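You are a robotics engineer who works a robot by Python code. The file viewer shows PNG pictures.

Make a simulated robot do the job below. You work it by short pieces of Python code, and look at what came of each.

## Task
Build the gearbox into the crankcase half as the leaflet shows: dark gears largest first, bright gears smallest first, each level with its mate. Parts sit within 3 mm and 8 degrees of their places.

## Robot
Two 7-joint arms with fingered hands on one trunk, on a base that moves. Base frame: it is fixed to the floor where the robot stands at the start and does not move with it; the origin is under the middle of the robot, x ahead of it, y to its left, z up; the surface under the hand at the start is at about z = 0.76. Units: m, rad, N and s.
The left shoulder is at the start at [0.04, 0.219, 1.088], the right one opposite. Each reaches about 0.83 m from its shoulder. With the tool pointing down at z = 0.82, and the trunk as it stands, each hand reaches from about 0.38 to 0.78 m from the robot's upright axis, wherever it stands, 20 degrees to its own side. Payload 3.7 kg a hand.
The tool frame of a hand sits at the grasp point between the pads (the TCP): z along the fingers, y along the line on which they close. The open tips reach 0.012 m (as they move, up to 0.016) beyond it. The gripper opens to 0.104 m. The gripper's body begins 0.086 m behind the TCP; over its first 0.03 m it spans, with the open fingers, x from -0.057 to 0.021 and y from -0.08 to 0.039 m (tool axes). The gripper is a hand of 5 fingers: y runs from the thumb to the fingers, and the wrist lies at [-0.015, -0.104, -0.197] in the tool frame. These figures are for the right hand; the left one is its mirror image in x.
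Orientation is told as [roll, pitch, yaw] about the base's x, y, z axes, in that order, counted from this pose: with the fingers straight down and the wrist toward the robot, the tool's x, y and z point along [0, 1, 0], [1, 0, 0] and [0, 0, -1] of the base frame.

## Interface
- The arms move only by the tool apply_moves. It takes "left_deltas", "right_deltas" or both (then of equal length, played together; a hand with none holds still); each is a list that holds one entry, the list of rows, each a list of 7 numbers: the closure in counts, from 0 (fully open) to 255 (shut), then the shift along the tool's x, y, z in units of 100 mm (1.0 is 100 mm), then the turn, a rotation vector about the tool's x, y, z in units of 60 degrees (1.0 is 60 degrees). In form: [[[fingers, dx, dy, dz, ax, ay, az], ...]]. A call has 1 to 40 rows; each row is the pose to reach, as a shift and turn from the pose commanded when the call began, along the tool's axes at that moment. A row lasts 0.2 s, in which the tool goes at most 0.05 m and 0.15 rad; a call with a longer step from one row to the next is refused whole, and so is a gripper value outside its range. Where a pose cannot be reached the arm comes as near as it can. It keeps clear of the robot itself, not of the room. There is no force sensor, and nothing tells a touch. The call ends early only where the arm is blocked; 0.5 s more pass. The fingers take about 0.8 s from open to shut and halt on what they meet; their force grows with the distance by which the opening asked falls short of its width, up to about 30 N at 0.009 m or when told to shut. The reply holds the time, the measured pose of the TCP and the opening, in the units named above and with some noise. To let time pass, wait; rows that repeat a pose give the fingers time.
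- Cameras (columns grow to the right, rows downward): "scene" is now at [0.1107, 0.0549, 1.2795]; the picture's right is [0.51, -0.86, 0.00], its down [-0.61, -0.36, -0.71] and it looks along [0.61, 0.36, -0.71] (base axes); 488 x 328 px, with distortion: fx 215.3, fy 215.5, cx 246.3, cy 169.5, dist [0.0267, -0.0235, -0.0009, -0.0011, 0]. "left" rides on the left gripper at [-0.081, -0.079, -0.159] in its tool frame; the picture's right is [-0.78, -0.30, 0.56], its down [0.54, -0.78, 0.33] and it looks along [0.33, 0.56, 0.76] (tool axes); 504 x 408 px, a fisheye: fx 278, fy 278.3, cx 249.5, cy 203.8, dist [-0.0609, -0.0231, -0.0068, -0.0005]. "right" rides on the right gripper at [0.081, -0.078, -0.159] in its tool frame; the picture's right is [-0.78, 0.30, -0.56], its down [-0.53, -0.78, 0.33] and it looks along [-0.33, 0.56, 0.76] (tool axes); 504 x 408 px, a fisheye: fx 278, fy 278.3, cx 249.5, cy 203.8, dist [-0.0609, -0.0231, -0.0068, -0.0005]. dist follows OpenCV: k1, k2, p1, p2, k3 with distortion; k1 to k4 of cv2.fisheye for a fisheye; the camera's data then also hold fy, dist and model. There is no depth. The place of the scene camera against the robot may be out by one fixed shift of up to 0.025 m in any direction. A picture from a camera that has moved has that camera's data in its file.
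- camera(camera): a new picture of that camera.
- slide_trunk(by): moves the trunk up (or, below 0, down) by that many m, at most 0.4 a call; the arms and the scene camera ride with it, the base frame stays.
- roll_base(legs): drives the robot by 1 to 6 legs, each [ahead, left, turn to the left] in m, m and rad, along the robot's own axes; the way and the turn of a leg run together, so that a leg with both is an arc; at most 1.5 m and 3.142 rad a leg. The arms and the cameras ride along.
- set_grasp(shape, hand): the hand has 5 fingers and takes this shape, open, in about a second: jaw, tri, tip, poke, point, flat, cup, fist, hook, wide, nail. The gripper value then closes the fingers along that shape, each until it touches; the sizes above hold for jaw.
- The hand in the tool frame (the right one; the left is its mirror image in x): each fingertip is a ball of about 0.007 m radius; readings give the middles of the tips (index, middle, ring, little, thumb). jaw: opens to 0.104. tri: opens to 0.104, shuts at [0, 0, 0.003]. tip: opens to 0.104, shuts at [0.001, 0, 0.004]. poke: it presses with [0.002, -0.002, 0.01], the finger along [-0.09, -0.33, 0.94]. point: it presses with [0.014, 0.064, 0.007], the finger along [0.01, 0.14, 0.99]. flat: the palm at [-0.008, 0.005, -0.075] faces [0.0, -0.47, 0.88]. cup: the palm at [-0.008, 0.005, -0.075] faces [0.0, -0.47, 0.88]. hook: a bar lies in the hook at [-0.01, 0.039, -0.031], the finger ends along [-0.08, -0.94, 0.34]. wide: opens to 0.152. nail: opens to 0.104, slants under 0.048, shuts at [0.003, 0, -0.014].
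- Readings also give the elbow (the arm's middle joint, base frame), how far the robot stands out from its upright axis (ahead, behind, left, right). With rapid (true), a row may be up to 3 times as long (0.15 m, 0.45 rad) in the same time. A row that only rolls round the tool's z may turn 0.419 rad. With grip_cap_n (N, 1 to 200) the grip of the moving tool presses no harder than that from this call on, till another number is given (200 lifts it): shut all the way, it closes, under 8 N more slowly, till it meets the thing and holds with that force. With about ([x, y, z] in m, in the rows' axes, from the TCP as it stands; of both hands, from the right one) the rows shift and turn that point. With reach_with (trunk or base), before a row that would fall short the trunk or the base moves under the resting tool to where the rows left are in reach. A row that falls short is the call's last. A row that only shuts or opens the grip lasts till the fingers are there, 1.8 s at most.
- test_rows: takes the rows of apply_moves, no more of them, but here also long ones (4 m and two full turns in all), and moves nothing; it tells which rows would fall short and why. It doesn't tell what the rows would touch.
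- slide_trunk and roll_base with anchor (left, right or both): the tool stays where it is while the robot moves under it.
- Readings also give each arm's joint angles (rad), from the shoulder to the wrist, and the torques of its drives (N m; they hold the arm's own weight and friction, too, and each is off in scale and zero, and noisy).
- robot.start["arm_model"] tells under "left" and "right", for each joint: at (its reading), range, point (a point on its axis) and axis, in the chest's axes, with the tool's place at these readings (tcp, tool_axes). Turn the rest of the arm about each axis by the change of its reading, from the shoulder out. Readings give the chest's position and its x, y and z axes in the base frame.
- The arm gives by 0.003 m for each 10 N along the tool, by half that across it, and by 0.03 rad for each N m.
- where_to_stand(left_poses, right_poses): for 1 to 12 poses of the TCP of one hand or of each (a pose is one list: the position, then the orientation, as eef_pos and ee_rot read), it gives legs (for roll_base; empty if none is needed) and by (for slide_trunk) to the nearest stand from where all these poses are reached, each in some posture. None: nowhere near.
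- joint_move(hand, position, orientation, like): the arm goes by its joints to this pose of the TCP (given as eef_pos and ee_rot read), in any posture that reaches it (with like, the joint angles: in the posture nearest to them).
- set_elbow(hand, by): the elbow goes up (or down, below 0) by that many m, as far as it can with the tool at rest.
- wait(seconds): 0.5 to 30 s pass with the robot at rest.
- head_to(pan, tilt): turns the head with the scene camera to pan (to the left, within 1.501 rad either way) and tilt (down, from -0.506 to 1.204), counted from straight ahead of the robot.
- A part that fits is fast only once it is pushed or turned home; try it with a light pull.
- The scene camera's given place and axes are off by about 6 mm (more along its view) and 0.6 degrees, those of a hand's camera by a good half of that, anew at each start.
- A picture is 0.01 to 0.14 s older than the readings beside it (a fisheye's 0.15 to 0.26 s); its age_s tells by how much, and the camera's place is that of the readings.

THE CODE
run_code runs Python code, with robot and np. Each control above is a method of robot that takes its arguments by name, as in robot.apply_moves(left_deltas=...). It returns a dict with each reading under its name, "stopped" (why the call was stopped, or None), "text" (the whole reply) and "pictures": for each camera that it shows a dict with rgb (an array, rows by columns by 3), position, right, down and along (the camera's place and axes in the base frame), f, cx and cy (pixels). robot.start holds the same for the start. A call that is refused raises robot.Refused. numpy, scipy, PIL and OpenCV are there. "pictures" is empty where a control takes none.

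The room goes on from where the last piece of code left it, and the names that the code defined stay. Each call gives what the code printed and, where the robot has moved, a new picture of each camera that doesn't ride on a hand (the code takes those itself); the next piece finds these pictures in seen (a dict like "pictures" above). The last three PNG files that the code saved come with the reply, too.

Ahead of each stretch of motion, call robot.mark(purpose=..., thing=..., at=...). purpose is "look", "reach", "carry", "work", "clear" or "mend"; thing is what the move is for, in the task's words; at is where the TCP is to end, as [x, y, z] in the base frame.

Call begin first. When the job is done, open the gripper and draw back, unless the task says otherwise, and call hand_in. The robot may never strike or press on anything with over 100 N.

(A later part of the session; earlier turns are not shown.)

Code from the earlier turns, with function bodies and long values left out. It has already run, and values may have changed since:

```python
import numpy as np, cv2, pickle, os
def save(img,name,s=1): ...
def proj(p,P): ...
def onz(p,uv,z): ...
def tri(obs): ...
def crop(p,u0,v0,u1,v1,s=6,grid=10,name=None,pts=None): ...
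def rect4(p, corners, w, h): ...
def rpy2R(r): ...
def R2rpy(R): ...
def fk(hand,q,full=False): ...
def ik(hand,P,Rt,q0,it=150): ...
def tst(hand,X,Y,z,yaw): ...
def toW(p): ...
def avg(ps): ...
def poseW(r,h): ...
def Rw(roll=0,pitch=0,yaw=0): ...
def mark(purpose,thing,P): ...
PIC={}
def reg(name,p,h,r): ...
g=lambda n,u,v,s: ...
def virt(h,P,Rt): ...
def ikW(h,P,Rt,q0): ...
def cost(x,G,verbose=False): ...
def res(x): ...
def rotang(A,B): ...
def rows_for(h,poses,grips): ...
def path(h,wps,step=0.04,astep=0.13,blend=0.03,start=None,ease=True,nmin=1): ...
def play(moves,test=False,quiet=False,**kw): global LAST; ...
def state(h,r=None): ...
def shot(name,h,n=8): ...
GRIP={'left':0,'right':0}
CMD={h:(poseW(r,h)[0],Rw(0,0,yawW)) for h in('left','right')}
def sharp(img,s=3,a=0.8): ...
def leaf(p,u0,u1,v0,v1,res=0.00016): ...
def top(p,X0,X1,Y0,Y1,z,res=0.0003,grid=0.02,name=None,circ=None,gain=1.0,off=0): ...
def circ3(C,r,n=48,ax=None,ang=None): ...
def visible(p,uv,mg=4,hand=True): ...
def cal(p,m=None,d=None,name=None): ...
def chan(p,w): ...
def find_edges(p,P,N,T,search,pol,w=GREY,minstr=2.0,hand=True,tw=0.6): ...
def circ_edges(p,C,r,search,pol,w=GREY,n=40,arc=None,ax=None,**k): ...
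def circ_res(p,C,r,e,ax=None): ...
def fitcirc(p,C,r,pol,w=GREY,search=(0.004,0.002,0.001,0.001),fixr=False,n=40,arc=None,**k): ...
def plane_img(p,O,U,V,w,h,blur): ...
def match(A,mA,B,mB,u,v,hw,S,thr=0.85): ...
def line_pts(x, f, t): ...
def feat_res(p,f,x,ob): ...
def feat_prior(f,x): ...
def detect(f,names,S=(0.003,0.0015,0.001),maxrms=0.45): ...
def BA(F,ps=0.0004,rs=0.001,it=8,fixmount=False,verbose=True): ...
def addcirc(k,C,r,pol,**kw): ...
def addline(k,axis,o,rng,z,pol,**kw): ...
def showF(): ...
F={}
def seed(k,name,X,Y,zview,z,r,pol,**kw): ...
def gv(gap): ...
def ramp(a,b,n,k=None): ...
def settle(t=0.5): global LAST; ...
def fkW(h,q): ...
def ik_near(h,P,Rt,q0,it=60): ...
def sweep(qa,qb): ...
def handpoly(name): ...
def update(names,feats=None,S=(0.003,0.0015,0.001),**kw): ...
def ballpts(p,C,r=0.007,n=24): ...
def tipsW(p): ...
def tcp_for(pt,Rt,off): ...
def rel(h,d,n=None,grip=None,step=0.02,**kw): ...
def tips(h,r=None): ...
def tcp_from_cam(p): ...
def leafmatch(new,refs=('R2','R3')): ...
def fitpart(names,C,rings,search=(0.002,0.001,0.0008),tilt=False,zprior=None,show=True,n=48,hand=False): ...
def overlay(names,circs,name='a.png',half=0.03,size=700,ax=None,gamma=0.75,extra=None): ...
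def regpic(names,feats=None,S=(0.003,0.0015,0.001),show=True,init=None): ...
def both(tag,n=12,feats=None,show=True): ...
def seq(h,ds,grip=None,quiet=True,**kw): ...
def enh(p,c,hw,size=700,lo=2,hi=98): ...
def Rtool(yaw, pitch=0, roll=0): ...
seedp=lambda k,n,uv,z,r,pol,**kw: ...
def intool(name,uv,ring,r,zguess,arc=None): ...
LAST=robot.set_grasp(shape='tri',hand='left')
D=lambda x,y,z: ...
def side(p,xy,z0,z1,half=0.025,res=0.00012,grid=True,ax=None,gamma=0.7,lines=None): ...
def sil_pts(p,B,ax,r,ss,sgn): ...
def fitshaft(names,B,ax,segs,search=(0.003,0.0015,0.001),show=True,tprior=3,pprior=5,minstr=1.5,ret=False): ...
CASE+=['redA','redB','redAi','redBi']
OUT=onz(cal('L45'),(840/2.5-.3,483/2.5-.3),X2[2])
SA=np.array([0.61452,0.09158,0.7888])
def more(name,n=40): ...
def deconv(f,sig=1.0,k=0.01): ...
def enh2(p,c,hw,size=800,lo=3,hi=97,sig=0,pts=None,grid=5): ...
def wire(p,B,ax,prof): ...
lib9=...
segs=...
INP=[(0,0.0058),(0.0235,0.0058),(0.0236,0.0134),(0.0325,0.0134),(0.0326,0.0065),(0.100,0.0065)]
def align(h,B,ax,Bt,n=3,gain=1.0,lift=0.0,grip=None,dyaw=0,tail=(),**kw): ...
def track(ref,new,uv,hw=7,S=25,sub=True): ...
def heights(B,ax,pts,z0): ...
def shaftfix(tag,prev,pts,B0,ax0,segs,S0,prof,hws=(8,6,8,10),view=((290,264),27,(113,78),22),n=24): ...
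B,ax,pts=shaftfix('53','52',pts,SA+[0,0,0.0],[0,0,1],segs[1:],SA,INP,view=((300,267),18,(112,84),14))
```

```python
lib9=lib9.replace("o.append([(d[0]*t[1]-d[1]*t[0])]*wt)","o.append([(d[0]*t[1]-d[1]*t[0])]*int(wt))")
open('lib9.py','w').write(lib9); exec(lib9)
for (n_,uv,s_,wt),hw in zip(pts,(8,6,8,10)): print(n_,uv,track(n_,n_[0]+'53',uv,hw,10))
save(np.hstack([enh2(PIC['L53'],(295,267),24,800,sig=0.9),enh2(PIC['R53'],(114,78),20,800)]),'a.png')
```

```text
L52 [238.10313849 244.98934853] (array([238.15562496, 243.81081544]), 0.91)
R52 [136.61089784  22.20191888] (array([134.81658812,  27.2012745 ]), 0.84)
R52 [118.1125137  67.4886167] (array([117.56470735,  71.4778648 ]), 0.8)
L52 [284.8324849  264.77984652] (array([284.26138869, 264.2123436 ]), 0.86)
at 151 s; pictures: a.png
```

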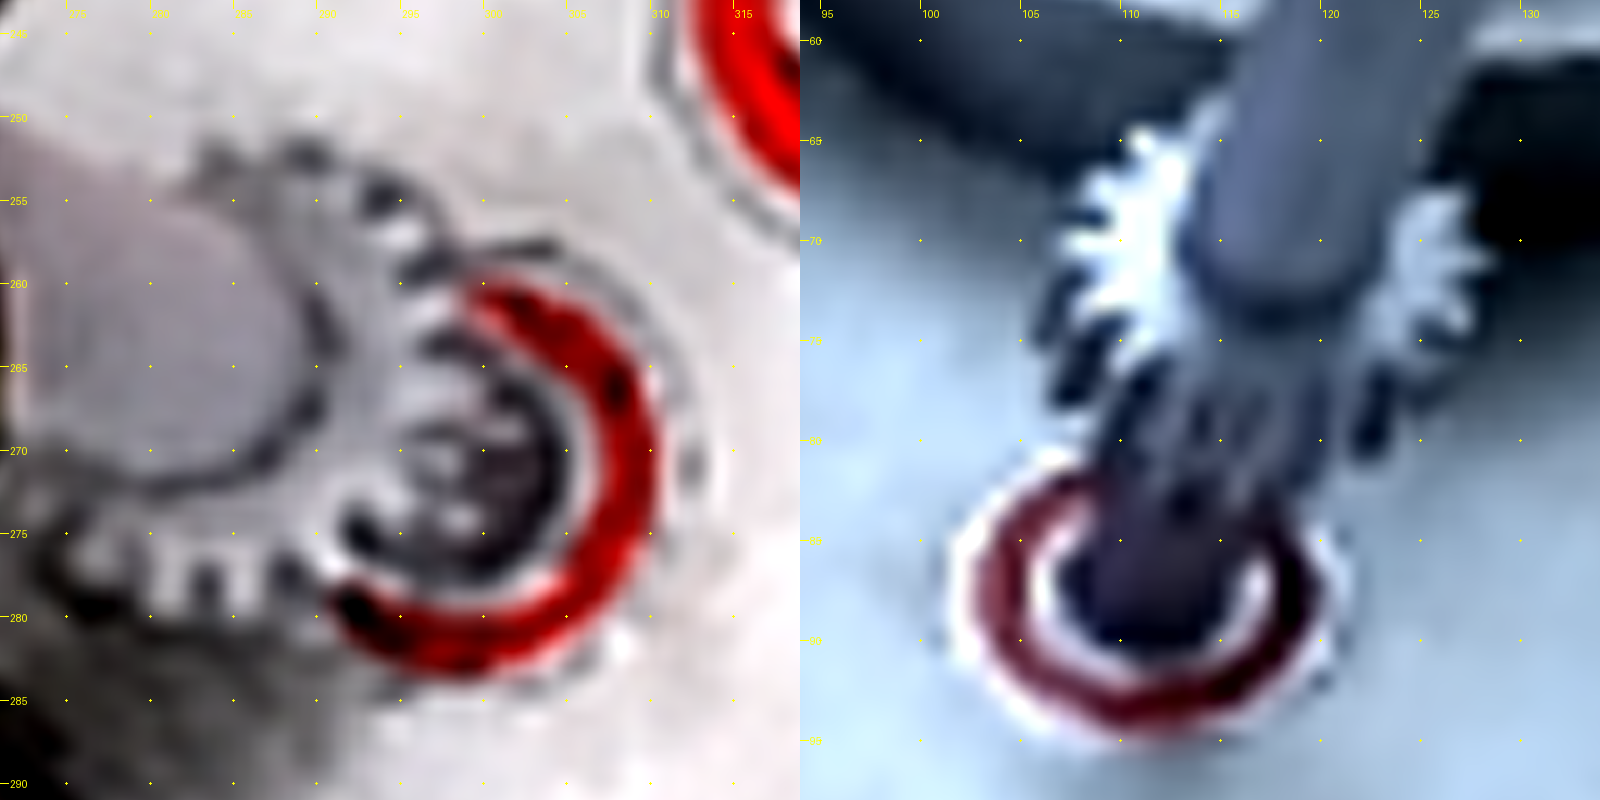

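```python
def zon(n,uv,xy):
    zs=np.arange(0.76,0.93,0.0001); d=np.linalg.norm(proj(cal(n),np.c_[np.tile(xy[:2],(len(zs),1)),zs])-uv,axis=1); return round((zs[d.argmin()]-SA[2])*1e3,1),round(d.min(),2)
print('pinion top',zon('R53',(117.3,70.6),SA),zon('L53',(283.5,264.3),SA))
seq('left',[[0,0,-2],[0,0,-5],[0,0,-8],[0,0,-10]]); print(LAST['left_joint torques'],LAST['left_fingertips'])
nm=both('54',n=16,show=False)
save(np.hstack([enh2(PIC['L54'],(270,258),45,800,sig=0.9,grid=10),enh2(PIC['R54'],(114,78),20,800)]),'a.png')
```

```text
pinion top (np.float64(31.3), np.float64(0.56)) (np.float64(35.6), np.float64(1.44))
left t 152.2 P [0.6151 0.0878 0.8664] rpy [ -1.1  -1.3 -20.1] err mm [ 1.1 -1.5  1.1] deg [ 0.04  0.16 -0.14] gap 0.0047 q [1.297, 0.475, -1.347, 1.943, 0.794, -1.408, 1.087]
[14.07, 0.24, 6.97, 1.65, -0.68, 0.5, -0.12] [[-0.0095, 0.0065, 0.0045], [0.0096, 0.0101, 0.0035], [0.0243, -0.0038, -0.0662], [0.0376, -0.0049, -0.0714], [0.0, -0.0093, 0.0019]]
at 152 s; pictures: scene, a.png
```

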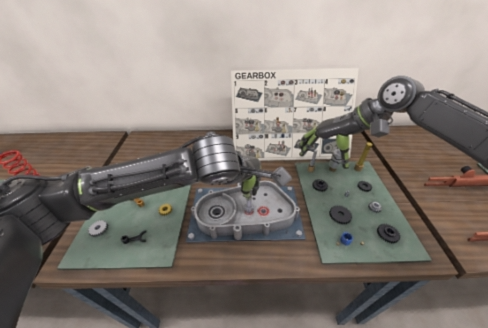

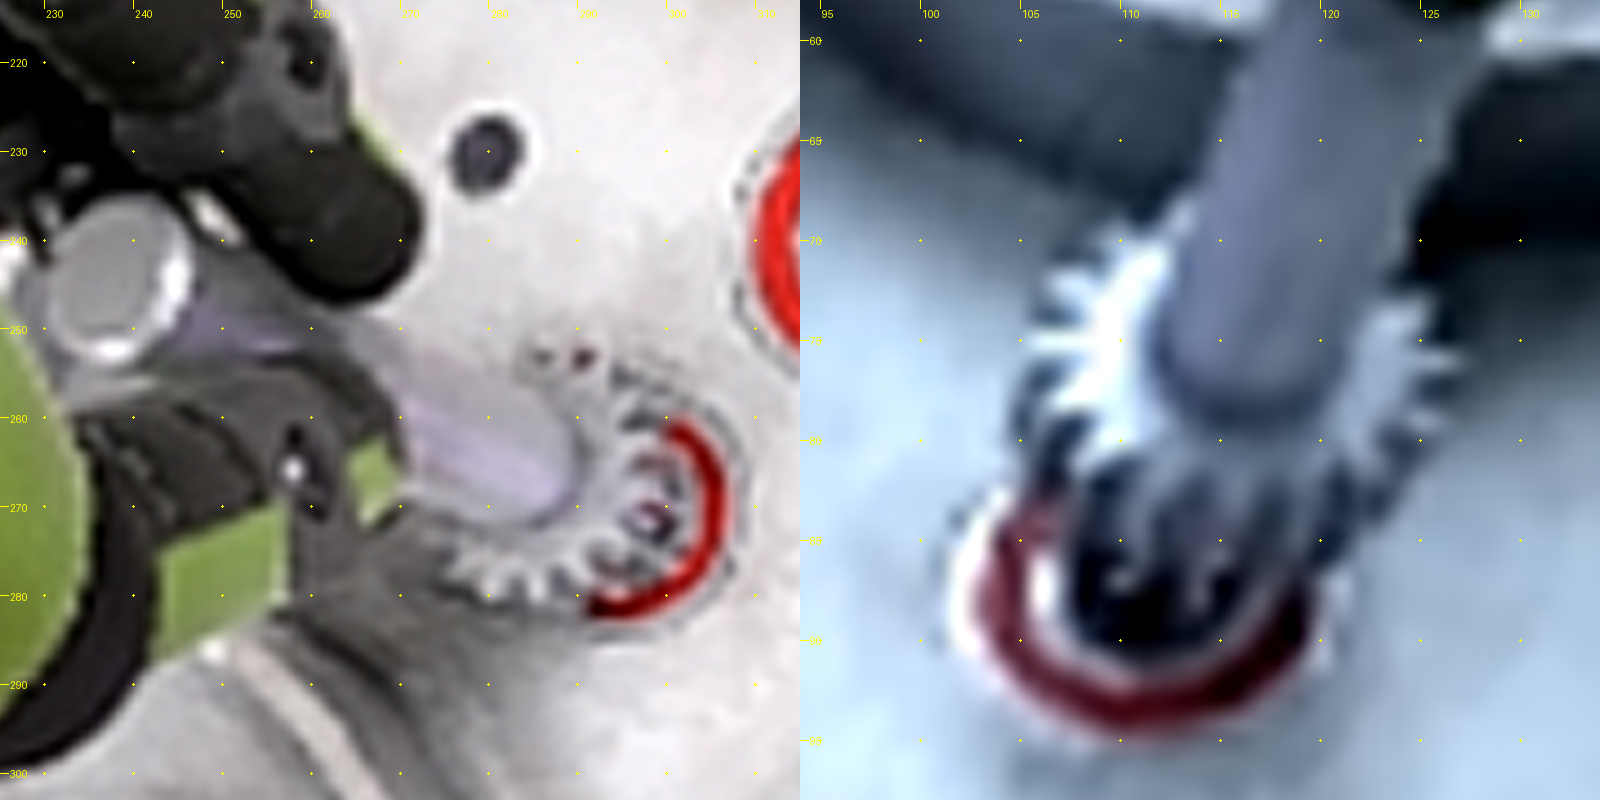

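```python
import inspect
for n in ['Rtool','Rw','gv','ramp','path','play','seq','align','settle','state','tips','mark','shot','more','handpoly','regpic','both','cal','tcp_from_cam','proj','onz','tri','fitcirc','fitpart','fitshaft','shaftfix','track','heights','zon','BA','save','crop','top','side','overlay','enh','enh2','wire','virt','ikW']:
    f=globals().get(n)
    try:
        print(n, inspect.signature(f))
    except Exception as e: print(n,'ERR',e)
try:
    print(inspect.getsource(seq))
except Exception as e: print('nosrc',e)
print(CMD, GRIP)
print(state('left')); print(state('right'))
print(list(PIC.keys())[-10:])
print({k:(np.round(v['x'],4).tolist(), v.get('gone')) for k,v in F.items()})
```

```text
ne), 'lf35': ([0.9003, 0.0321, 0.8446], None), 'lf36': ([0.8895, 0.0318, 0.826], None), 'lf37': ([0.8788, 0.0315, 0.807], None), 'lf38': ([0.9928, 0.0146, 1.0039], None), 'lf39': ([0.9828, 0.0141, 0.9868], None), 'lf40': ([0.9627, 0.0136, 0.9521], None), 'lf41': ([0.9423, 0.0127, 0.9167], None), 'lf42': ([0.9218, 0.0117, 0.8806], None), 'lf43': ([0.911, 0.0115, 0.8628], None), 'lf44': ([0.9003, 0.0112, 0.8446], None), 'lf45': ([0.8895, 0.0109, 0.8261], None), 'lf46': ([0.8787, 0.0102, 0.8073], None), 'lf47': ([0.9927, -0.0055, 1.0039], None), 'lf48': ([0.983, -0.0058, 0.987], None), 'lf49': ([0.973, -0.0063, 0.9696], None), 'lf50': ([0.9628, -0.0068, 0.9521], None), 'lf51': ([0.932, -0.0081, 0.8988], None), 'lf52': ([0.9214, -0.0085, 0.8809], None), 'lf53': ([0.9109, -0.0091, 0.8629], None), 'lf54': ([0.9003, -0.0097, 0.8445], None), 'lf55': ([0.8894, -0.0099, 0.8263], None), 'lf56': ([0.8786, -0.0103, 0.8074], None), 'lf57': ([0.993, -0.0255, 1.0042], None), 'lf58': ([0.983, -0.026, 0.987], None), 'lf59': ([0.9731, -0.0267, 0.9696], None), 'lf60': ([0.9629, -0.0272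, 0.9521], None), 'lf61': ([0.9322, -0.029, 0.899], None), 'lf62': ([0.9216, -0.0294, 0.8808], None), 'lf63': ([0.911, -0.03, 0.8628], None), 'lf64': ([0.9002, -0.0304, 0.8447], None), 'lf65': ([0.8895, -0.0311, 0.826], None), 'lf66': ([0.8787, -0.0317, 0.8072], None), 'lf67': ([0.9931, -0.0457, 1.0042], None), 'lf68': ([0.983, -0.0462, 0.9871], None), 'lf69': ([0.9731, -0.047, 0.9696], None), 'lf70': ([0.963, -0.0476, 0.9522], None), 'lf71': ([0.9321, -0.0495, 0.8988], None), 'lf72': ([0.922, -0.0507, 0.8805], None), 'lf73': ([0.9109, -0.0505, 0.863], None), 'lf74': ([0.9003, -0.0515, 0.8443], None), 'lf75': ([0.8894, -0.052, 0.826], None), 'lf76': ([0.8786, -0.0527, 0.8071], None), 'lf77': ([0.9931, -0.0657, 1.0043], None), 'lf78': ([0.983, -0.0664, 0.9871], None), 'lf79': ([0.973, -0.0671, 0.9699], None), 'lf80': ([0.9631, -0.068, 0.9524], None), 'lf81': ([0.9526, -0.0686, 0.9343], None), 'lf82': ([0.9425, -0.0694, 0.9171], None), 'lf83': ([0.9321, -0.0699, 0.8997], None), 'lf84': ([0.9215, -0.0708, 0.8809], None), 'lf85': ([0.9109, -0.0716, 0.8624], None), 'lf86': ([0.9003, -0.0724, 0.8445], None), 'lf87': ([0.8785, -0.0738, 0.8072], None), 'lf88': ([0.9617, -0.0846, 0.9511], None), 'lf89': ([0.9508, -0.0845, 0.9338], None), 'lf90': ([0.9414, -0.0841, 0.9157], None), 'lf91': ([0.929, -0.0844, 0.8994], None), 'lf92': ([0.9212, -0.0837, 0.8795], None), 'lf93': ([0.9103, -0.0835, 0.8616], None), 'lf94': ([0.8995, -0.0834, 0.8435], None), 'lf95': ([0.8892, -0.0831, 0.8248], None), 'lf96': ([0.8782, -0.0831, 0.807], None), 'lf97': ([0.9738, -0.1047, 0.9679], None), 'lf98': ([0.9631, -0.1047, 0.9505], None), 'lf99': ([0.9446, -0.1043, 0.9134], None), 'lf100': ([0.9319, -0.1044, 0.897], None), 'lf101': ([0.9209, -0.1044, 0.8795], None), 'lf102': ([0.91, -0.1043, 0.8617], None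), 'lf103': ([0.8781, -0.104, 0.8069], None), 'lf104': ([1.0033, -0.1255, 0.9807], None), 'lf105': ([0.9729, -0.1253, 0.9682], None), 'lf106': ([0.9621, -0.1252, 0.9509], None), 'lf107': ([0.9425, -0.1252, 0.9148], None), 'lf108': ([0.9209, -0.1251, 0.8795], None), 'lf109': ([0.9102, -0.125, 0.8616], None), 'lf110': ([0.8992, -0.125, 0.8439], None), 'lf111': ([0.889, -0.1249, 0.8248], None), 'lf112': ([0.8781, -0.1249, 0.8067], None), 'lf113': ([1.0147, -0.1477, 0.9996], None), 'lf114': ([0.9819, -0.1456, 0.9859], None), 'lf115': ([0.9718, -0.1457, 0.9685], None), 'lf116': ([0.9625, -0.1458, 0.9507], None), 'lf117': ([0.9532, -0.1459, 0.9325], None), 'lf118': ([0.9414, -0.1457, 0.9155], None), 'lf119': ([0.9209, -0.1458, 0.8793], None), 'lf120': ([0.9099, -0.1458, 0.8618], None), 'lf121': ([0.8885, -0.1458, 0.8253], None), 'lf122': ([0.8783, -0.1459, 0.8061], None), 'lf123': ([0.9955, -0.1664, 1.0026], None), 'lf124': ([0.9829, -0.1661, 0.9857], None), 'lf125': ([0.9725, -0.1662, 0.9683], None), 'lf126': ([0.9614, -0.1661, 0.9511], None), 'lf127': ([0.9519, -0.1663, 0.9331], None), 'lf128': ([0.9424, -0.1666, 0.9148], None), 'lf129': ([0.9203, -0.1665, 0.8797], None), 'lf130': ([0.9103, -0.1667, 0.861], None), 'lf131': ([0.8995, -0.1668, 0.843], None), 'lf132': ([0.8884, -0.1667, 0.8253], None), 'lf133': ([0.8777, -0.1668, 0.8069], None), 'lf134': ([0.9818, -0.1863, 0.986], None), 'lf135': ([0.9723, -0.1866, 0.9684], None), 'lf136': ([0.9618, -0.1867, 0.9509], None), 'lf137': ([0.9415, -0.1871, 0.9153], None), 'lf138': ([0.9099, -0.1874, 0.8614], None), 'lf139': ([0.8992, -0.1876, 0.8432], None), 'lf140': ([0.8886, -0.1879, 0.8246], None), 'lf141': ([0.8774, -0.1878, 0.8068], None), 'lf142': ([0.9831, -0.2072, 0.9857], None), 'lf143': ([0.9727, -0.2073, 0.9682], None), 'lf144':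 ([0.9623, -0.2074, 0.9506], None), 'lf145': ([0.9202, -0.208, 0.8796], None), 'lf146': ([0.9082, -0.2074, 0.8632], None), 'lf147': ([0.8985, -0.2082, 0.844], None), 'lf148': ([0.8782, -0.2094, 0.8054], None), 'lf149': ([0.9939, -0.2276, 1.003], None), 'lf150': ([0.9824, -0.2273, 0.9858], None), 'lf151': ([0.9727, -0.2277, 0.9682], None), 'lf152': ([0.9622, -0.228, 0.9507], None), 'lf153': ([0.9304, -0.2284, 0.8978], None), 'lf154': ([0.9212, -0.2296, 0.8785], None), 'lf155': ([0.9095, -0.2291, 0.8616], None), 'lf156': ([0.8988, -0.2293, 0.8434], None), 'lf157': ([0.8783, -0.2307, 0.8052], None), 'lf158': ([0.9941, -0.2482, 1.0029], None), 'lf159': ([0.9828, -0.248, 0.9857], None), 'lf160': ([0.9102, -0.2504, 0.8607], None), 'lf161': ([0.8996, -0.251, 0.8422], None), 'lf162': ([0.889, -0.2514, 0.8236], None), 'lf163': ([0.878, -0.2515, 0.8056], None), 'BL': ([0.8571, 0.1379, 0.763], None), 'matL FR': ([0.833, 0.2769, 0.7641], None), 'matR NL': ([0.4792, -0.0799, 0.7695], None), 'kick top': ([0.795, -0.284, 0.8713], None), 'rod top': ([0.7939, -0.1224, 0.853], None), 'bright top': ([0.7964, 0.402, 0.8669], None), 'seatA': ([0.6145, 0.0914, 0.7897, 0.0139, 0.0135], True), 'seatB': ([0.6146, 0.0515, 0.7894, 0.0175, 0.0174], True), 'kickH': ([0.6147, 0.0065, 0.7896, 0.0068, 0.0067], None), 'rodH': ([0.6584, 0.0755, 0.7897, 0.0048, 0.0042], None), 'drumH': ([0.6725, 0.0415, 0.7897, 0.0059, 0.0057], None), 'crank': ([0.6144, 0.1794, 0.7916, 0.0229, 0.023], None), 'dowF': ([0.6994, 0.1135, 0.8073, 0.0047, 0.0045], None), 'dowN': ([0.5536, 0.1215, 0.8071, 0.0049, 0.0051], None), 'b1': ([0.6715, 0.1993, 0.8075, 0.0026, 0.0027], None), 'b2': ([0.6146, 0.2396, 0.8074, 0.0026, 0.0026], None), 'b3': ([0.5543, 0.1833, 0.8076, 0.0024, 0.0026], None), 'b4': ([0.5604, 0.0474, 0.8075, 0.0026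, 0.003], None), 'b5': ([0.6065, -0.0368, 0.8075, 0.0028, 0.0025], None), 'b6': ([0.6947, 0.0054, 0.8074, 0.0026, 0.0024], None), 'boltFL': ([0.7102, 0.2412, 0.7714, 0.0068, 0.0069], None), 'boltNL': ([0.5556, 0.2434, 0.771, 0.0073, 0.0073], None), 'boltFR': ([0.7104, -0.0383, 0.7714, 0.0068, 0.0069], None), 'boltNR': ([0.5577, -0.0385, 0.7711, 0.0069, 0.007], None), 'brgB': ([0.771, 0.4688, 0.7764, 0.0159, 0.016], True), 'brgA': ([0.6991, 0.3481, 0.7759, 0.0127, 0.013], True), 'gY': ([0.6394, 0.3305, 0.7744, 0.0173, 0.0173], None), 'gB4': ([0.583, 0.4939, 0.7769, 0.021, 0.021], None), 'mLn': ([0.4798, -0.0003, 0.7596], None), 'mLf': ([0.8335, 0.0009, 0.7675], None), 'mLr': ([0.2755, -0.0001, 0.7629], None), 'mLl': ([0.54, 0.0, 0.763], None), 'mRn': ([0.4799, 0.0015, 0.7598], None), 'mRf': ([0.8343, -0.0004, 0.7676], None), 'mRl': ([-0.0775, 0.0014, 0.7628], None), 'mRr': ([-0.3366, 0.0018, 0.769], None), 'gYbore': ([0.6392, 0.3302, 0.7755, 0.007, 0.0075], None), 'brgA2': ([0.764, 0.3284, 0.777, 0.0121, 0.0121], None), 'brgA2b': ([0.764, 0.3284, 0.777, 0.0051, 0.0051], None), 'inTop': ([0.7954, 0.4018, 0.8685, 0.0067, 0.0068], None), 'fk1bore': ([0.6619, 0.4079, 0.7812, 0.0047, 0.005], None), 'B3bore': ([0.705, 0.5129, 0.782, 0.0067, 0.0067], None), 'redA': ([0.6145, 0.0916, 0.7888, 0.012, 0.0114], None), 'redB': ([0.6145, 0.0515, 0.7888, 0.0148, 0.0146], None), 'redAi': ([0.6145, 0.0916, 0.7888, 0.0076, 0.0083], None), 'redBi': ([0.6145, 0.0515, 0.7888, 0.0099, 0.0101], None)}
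at 152 s; pictures: none, as the robot has not moved
```

```python
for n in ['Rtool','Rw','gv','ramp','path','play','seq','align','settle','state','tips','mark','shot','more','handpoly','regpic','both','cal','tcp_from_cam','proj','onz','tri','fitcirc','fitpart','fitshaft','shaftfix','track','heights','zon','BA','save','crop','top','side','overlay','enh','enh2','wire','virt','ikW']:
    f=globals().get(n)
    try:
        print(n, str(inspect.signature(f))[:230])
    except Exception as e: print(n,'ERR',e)
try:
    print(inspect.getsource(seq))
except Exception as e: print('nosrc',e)
print(CMD, GRIP)
print(state('left')); print(state('right'))
print(list(PIC.keys())[-10:])
print(CASE)
```

```text
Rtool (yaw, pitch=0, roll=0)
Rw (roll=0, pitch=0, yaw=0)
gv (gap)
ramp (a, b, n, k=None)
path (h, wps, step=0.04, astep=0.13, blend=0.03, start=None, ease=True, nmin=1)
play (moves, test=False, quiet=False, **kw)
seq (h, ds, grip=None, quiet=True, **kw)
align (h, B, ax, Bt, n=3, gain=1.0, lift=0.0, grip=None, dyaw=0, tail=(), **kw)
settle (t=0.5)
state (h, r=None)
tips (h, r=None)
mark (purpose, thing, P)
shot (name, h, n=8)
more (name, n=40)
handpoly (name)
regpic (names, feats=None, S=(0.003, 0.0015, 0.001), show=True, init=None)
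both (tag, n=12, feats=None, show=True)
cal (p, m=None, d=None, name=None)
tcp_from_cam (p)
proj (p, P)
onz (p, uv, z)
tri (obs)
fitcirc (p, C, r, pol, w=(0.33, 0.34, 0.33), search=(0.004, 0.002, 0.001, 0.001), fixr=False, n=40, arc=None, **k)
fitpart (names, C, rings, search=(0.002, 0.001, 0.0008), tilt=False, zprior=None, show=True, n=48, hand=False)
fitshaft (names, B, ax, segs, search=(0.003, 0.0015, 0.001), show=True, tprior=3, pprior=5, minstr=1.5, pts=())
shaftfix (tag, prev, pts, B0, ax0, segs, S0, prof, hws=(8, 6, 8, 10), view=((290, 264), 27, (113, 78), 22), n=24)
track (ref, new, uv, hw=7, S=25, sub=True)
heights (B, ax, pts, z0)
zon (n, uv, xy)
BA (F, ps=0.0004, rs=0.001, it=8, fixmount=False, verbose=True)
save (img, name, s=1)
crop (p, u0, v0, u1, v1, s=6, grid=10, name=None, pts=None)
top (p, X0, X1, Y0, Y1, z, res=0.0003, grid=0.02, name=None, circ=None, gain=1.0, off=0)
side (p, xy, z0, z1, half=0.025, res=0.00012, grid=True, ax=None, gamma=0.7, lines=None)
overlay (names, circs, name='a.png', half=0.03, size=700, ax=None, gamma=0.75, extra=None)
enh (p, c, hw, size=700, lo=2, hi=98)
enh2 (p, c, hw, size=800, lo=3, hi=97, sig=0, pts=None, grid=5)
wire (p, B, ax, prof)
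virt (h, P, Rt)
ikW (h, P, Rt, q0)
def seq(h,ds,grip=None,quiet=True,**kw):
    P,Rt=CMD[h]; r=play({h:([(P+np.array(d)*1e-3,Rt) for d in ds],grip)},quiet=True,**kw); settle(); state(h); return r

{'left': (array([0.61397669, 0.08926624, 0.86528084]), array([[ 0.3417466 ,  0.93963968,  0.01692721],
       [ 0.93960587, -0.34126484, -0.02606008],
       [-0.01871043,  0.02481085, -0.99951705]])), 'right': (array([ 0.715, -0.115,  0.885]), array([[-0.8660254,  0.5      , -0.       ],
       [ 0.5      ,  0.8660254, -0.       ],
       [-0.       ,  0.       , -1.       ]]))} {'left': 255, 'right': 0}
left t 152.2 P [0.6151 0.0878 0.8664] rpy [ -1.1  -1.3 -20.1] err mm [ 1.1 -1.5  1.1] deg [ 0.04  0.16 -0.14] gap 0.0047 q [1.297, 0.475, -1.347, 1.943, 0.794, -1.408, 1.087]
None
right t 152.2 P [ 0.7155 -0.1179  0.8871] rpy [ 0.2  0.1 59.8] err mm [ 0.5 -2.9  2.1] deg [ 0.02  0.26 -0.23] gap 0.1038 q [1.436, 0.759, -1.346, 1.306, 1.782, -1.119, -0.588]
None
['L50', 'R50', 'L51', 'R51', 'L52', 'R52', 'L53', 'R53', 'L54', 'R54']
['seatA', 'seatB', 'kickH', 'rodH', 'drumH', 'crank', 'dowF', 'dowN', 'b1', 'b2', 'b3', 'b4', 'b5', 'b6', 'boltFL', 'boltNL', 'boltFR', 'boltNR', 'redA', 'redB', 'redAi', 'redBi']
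at 152 s; pictures: none, as the robot has not moved
```

```python
save(PIC['R54']['rgb'],'a.png',2)
save(PIC['L54']['rgb'],'b.png',2)
print(PIC['R54'].keys())
x=enh2(PIC['R54'],(115,85),45)
print(type(x))
save(x,'c.png')
```

```text
dict_keys(['position', 'right', 'down', 'along', 'f', 'cx', 'cy', 'fy', 'dist', 'model', 'age_s', 'rgb', 'rgbf', 'cam', 'tcp', 'q', 'tips', 'shape', 'cmd', 'poly'])
<class 'numpy.ndarray'>
at 152 s; pictures: a.png, b.png, c.png
```

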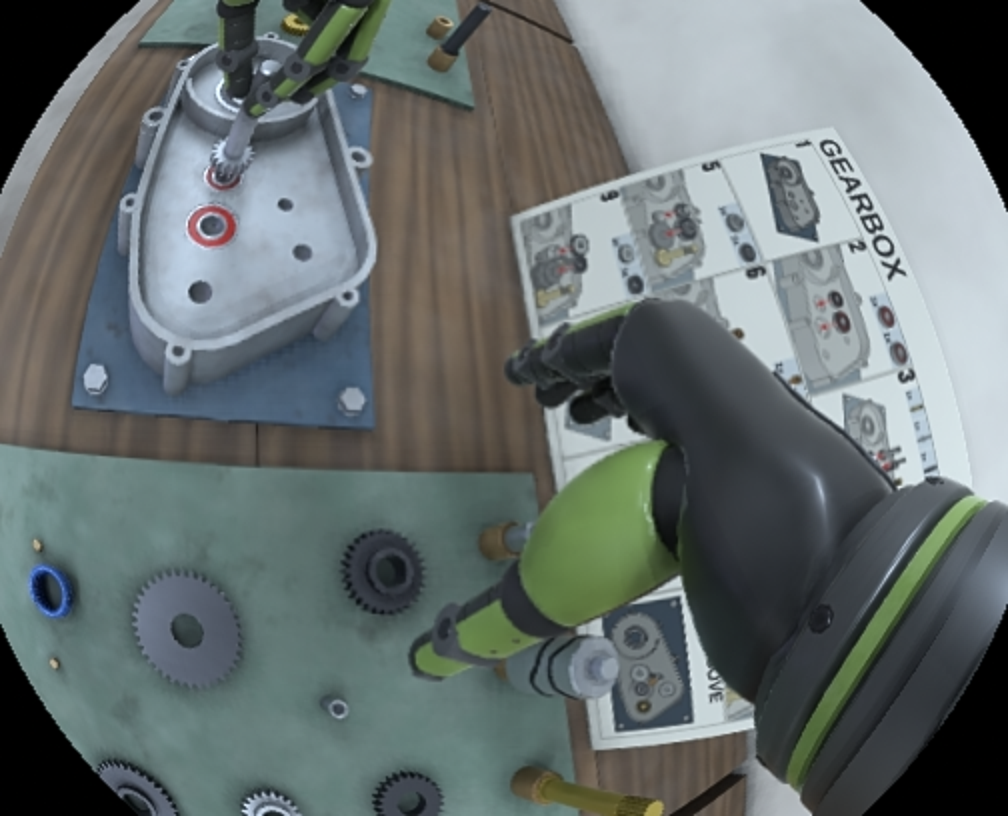

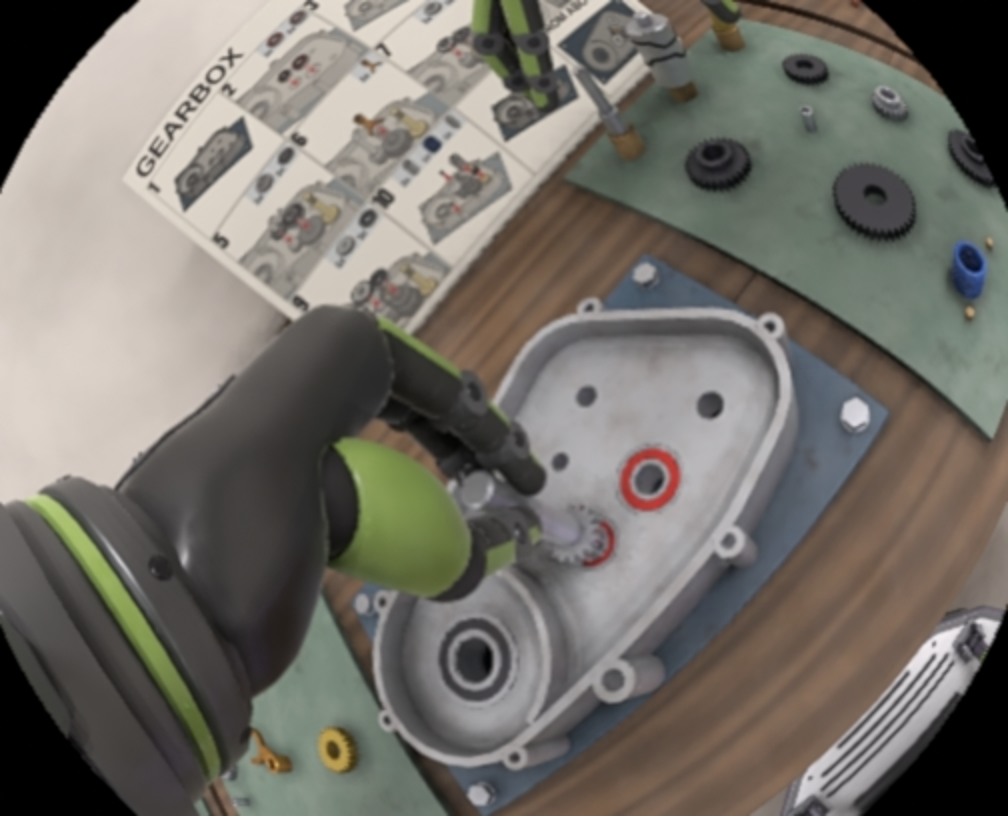

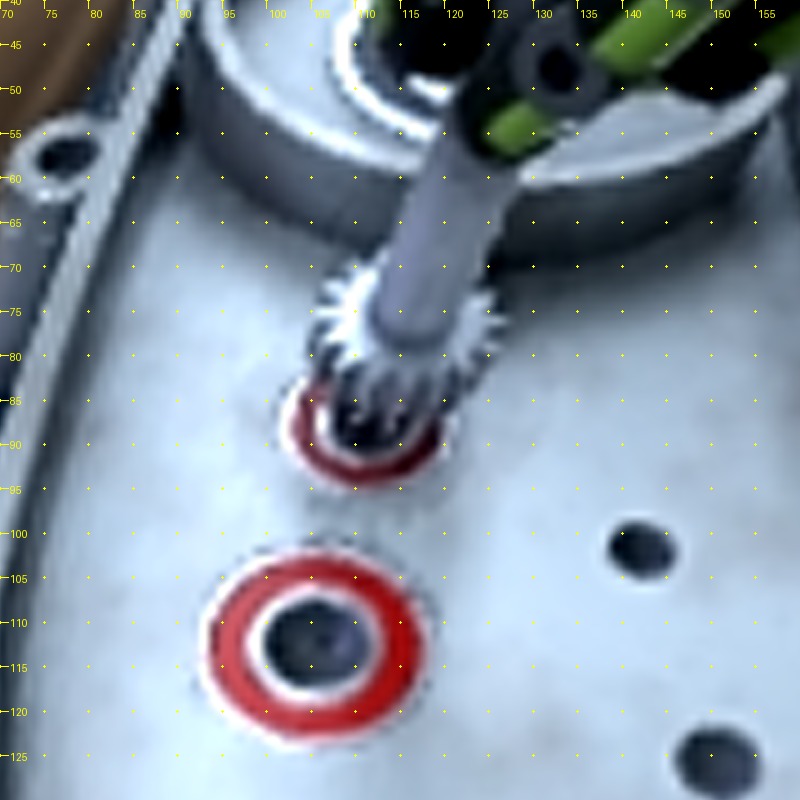

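```python
print([k for k in LAST.keys()])
def tq(h):
    ks=[k for k in LAST.keys() if 'torq' in k and h in k]
    return {k:np.round(LAST[k],1).tolist() for k in ks}
print(tq('left'))
mark('carry','input shaft',(0.6140,0.0893,0.854))
seq('left',[[0,0,-3],[0,0,-7],[0,0,-10]])
print(tq('left'))
both('55',n=8)
save(enh2(PIC['R55'],(115,75),45),'a.png')
save(enh2(PIC['L55'],(280,260),55),'b.png')
```

```text
['stopped', 'text', 'time_s', 'left_eef_pos', 'left_ee_rot', 'left_finger_gap', 'left_shape', 'left_fingertips', 'left_joint angles', 'left_joint torques', 'left_elbow', 'right_eef_pos', 'right_ee_rot', 'right_finger_gap', 'right_shape', 'right_fingertips', 'right_joint angles', 'right_joint torques', 'right_elbow', 'trunk travel left (down, up)', 'robot x, y, heading', 'stands out', 'chest position', 'chest axes', 'head pan, tilt', 'pictures']
{'left_joint torques': [14.1, 0.2, 7.0, 1.6, -0.7, 0.5, -0.1]}
left t 153.6 P [0.6154 0.0883 0.8564] rpy [ -1.1  -1.3 -20.1] err mm [ 1.4 -1.   1.1] deg [ 0.04  0.16 -0.14] gap 0.0047 q [1.278, 0.476, -1.356, 1.941, 0.771, -1.393, 1.089]
{'left_joint torques': [14.1, 0.3, 6.8, 1.4, -0.8, 0.5, -0.1]}
L55 [ 0.24  0.49 -0.78] [0.03 0.07 0.01] {'kickH': 3.4, 'drumH': 2.3, 'dowN': 1.9, 'b2': 4.6, 'b3': 2.1, 'b4': 2.2, 'b5': 4.0, 'b6': 2.4, 'boltFR': 0.3, 'boltNR': 1.5, 'redB': 2.0, 'redBi': 1.9}
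R55 [-0.69 -0.64 -0.44] [-0.05 -0.    0.03] {'kickH': 2.5, 'rodH': 1.4, 'drumH': 3.3, 'dowF': 1.4, 'dowN': 1.2, 'b2': 1.2, 'b3': 4.0, 'b4': 1.2, 'b5': 2.8, 'b6': 3.1, 'boltFL': 0.5, 'boltFR': 0.8, 'boltNR': 1.1, 'redB': 2.5, 'redBi': 1.2}
at 154 s; pictures: scene, a.png, b.png
```

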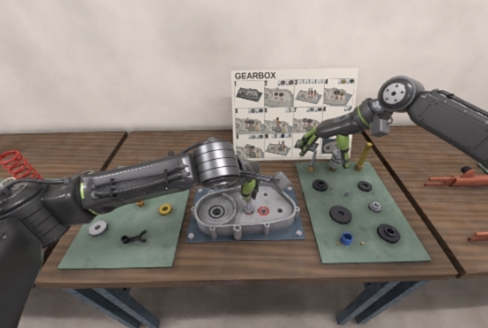

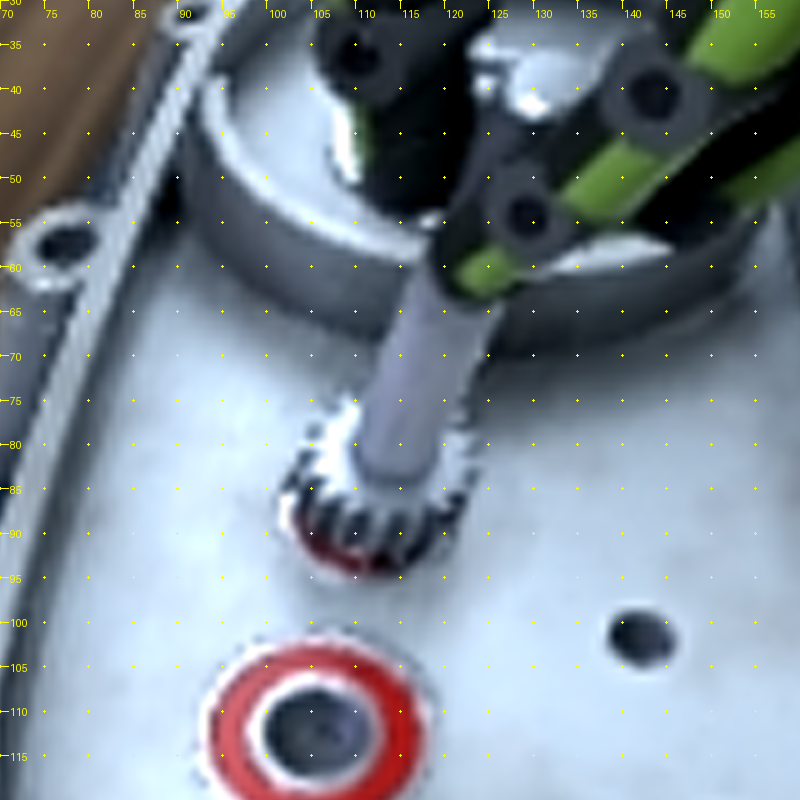

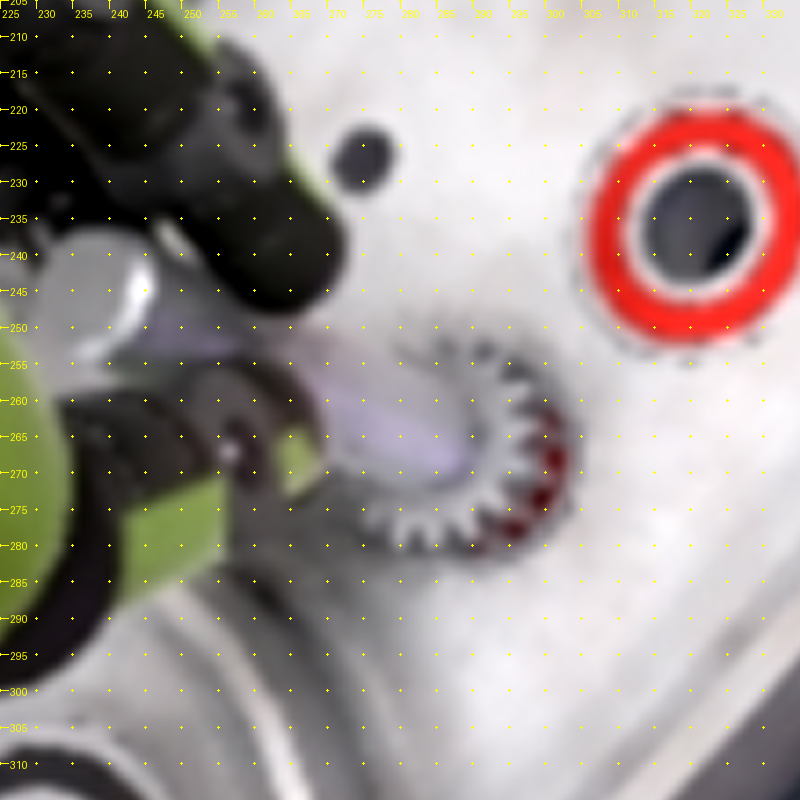

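```python
print(zon('R55',(113.3,81.0),SA[:2]))
seq('left',[[0,0,-3]])
print(tq('left'))
both('56',n=8,show=False)
save(enh2(PIC['R56'],(115,75),45),'a.png')
print(track('R55','R56',(113,83),hw=9,S=5))
```

```text
(np.float64(12.4), np.float64(0.03))
left t 154.6 P [0.6138 0.0896 0.8547] rpy [ -1.1  -1.4 -20.1] err mm [-0.2  0.3  2.4] deg [ 0.    0.05 -0.14] gap 0.0049 q [1.274, 0.478, -1.36, 1.941, 0.766, -1.389, 1.089]
{'left_joint torques': [13.3, 0.9, 6.0, 1.4, -0.5, 0.4, -0.1]}
(array([112.87014247,  83.75642213]), 0.96)
at 155 s; pictures: scene, a.png
```

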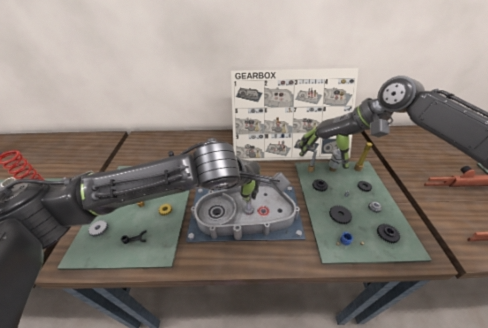

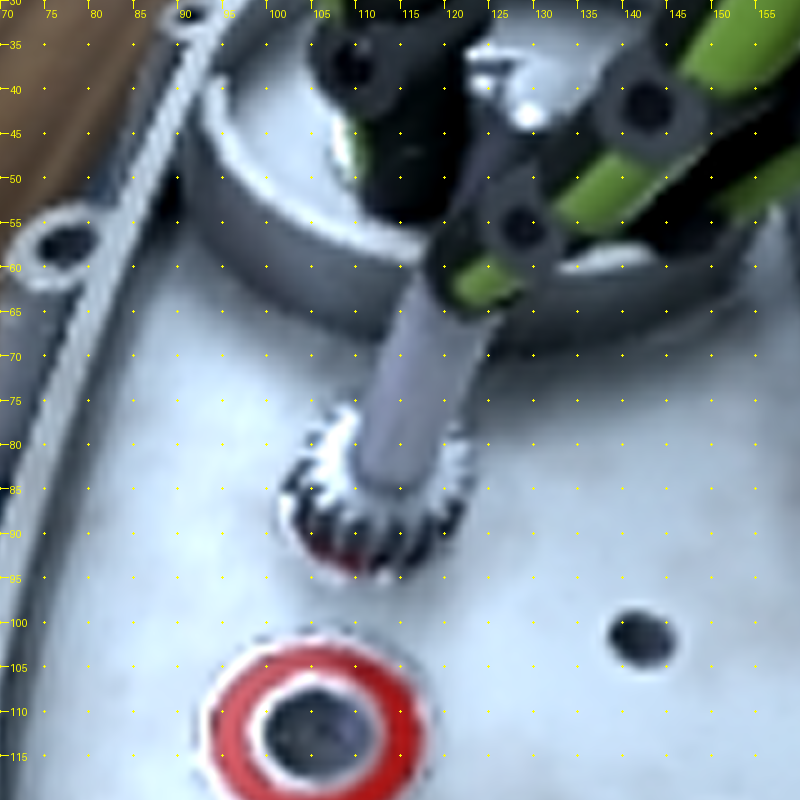

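```python
print(tips('left'))
print(zon('R56',(113.2,81.8),SA[:2]))
x=enh2(PIC['R56'],(128,45),22); save(x,'a.png')
print([ (z,np.round(proj(cal('R56'),np.array([SA[0],SA[1],z])),1)) for z in (0.865,0.869,0.873)])
import dis
print(path.__doc__, play.__doc__, align.__doc__, fitshaft.__doc__, shaftfix.__doc__)
print(OUT)
```

```text
[[0.61599455 0.07934733 0.8508011 ]
 [0.62663249 0.09505822 0.85126168]
 [0.60452903 0.09328871 0.85305498]]
(np.float64(11.1), np.float64(0.1))
[(0.865, array([[127.5,  42.2]])), (0.869, array([[128.6,  39.5]])), (0.873, array([[129.8,  36.8]]))]
wps: list of (P,R); corners are rounded; returns poses, one a row moves: {hand:(poses,grips)} move so that the part's point B goes to Bt and its axis upright; tail: further shifts in mm B: axis point (its z is kept); segs: list of dict(r,s=(s0,s1),pol,w,pics) along the axis from B None
[0.79286126 0.33082659 0.85619179]
at 155 s; pictures: a.png
```

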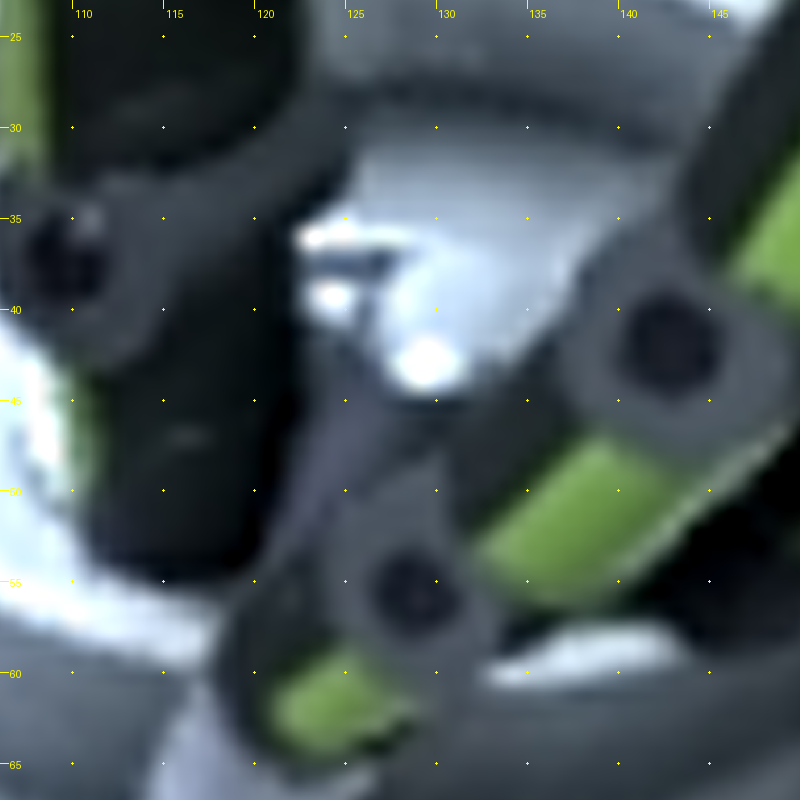

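```python
save(enh2(PIC['R56'],(155,40),50,lo=1,hi=90),'a.png')
save(enh2(PIC['L56'],(225,230),50,lo=1,hi=70),'b.png')
```

```text
at 155 s; pictures: a.png, b.png
```

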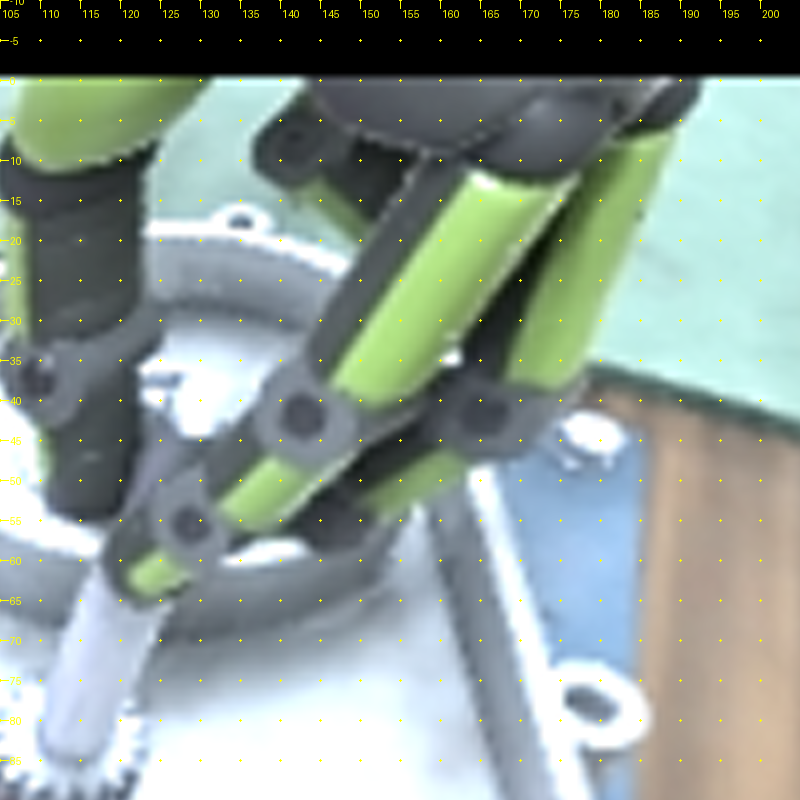

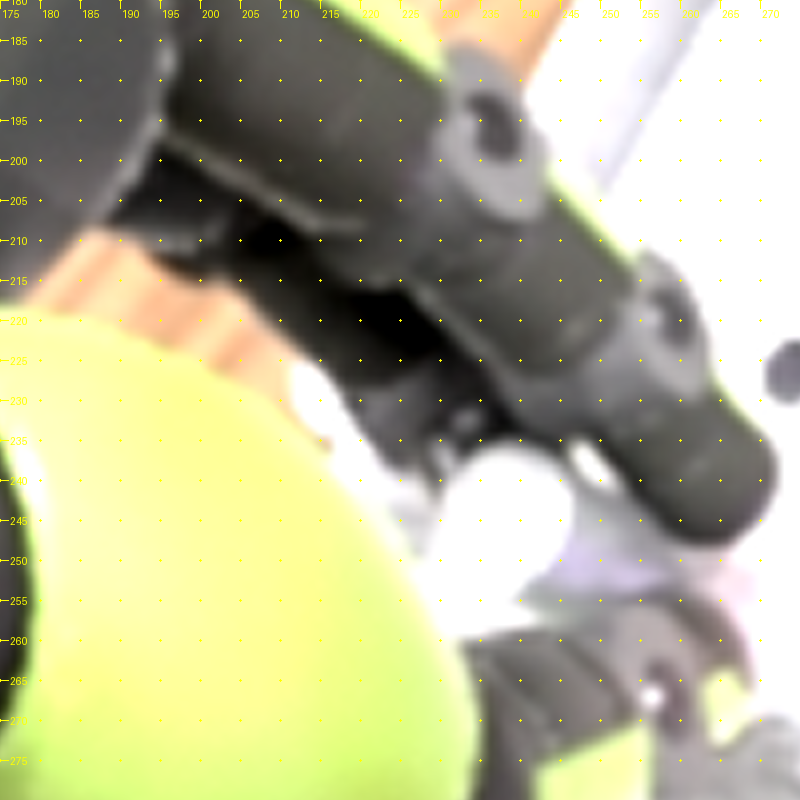

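```python
print(gv(0.03),gv(0.045),ramp(0,10,6,3))
P,Rt=CMD['left']
mark('clear','input shaft',P+np.array([0,0,0.05]))
play({'left':([(P+np.array([0,0,0.001]),Rt)]*1+[(P+np.array([0,0,0.002]),Rt)],[gv(0.028),gv(0.036)])},quiet=True)
state('left')
R40=Rtool(-40)
G=np.array([OUT[0],OUT[1],0.845])
ps=path('left',[(np.array([P[0],P[1],0.91]),Rt),(np.array([G[0],G[1],0.91]),R40),(G,R40)],blend=0.02)
print(len(ps)); print(np.round([p[0] for p in ps],3))
play({'left':(ps,ramp(gv(0.036),gv(0.046),len(ps),5))},test=True)
```

```text
181.44230769230768 144.66346153846155 [3.333333333333333, 6.666666666666666, 10, 10, 10, 10]
left t 155.9 P [0.6155 0.0897 0.8549] rpy [ -1.   -1.3 -20. ] err mm [1.5 0.4 0.6] deg [ 0.13  0.06 -0.02] gap 0.0375 q [1.274, 0.478, -1.358, 1.939, 0.766, -1.389, 1.087]
13
[[0.614 0.089 0.873]
 [0.617 0.093 0.905]
 [0.636 0.119 0.91 ]
 [0.659 0.149 0.91 ]
 [0.681 0.18  0.91 ]
 [0.703 0.21  0.91 ]
 [0.725 0.24  0.91 ]
 [0.748 0.27  0.91 ]
 [0.77  0.3   0.91 ]
 [0.789 0.326 0.906]
 [0.793 0.331 0.874]
 [0.793 0.331 0.854]
 [0.793 0.331 0.845]]
every row is in reach
left fingertips at the last pose, as now bent (base frame): [[0.602, 0.618, 0.841], [0.607, 0.635, 0.841], [0.581, 0.659, 0.903], [0.584, 0.671, 0.909], [0.556, 0.64, 0.842]]
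at 156 s; pictures: scene
```

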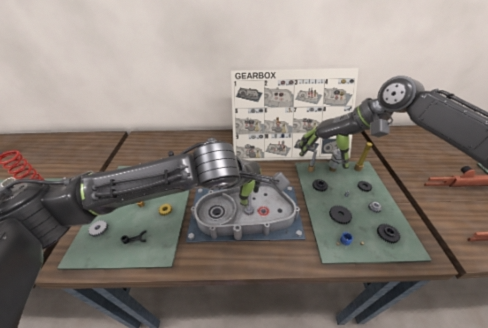

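```python
mark('reach','output shaft',G)
play({'left':(ps,ramp(gv(0.036),gv(0.046),len(ps),5))},quiet=True); settle(); state('left')
shot('L57','left',10); shot('R57','right',24)
regpic(['R57'])
save(PIC['L57']['rgb'],'a.png',2)
save(enh2(PIC['L57'],(255,255),55),'b.png')
save(enh2(PIC['R57'],(118,68),40),'c.png')
```

```text
left t 159.5 P [0.7931 0.3306 0.8451] rpy [ -0.1   0.3 -39.8] err mm [ 0.3 -0.2  0.1] deg [0.14 0.26 0.19] gap 0.0457 q [1.302, 0.634, -1.148, 0.974, 1.518, -1.07, -0.466]
R57 [-0.52  0.16  0.89] [ 0.09  0.   -0.01] {'kickH': 1.6, 'rodH': 3.1, 'drumH': 2.6, 'dowF': 2.8, 'dowN': 0.8, 'b1': 1.1, 'b2': 0.4, 'b3': 0.9, 'b4': 2.4, 'b5': 6.5, 'b6': 5.7, 'boltFL': 0.1, 'boltFR': 1.5, 'boltNR': 1.1, 'redB': 2.0, 'redBi': 0.8}
at 159 s; pictures: scene, a.png, b.png, c.png
```

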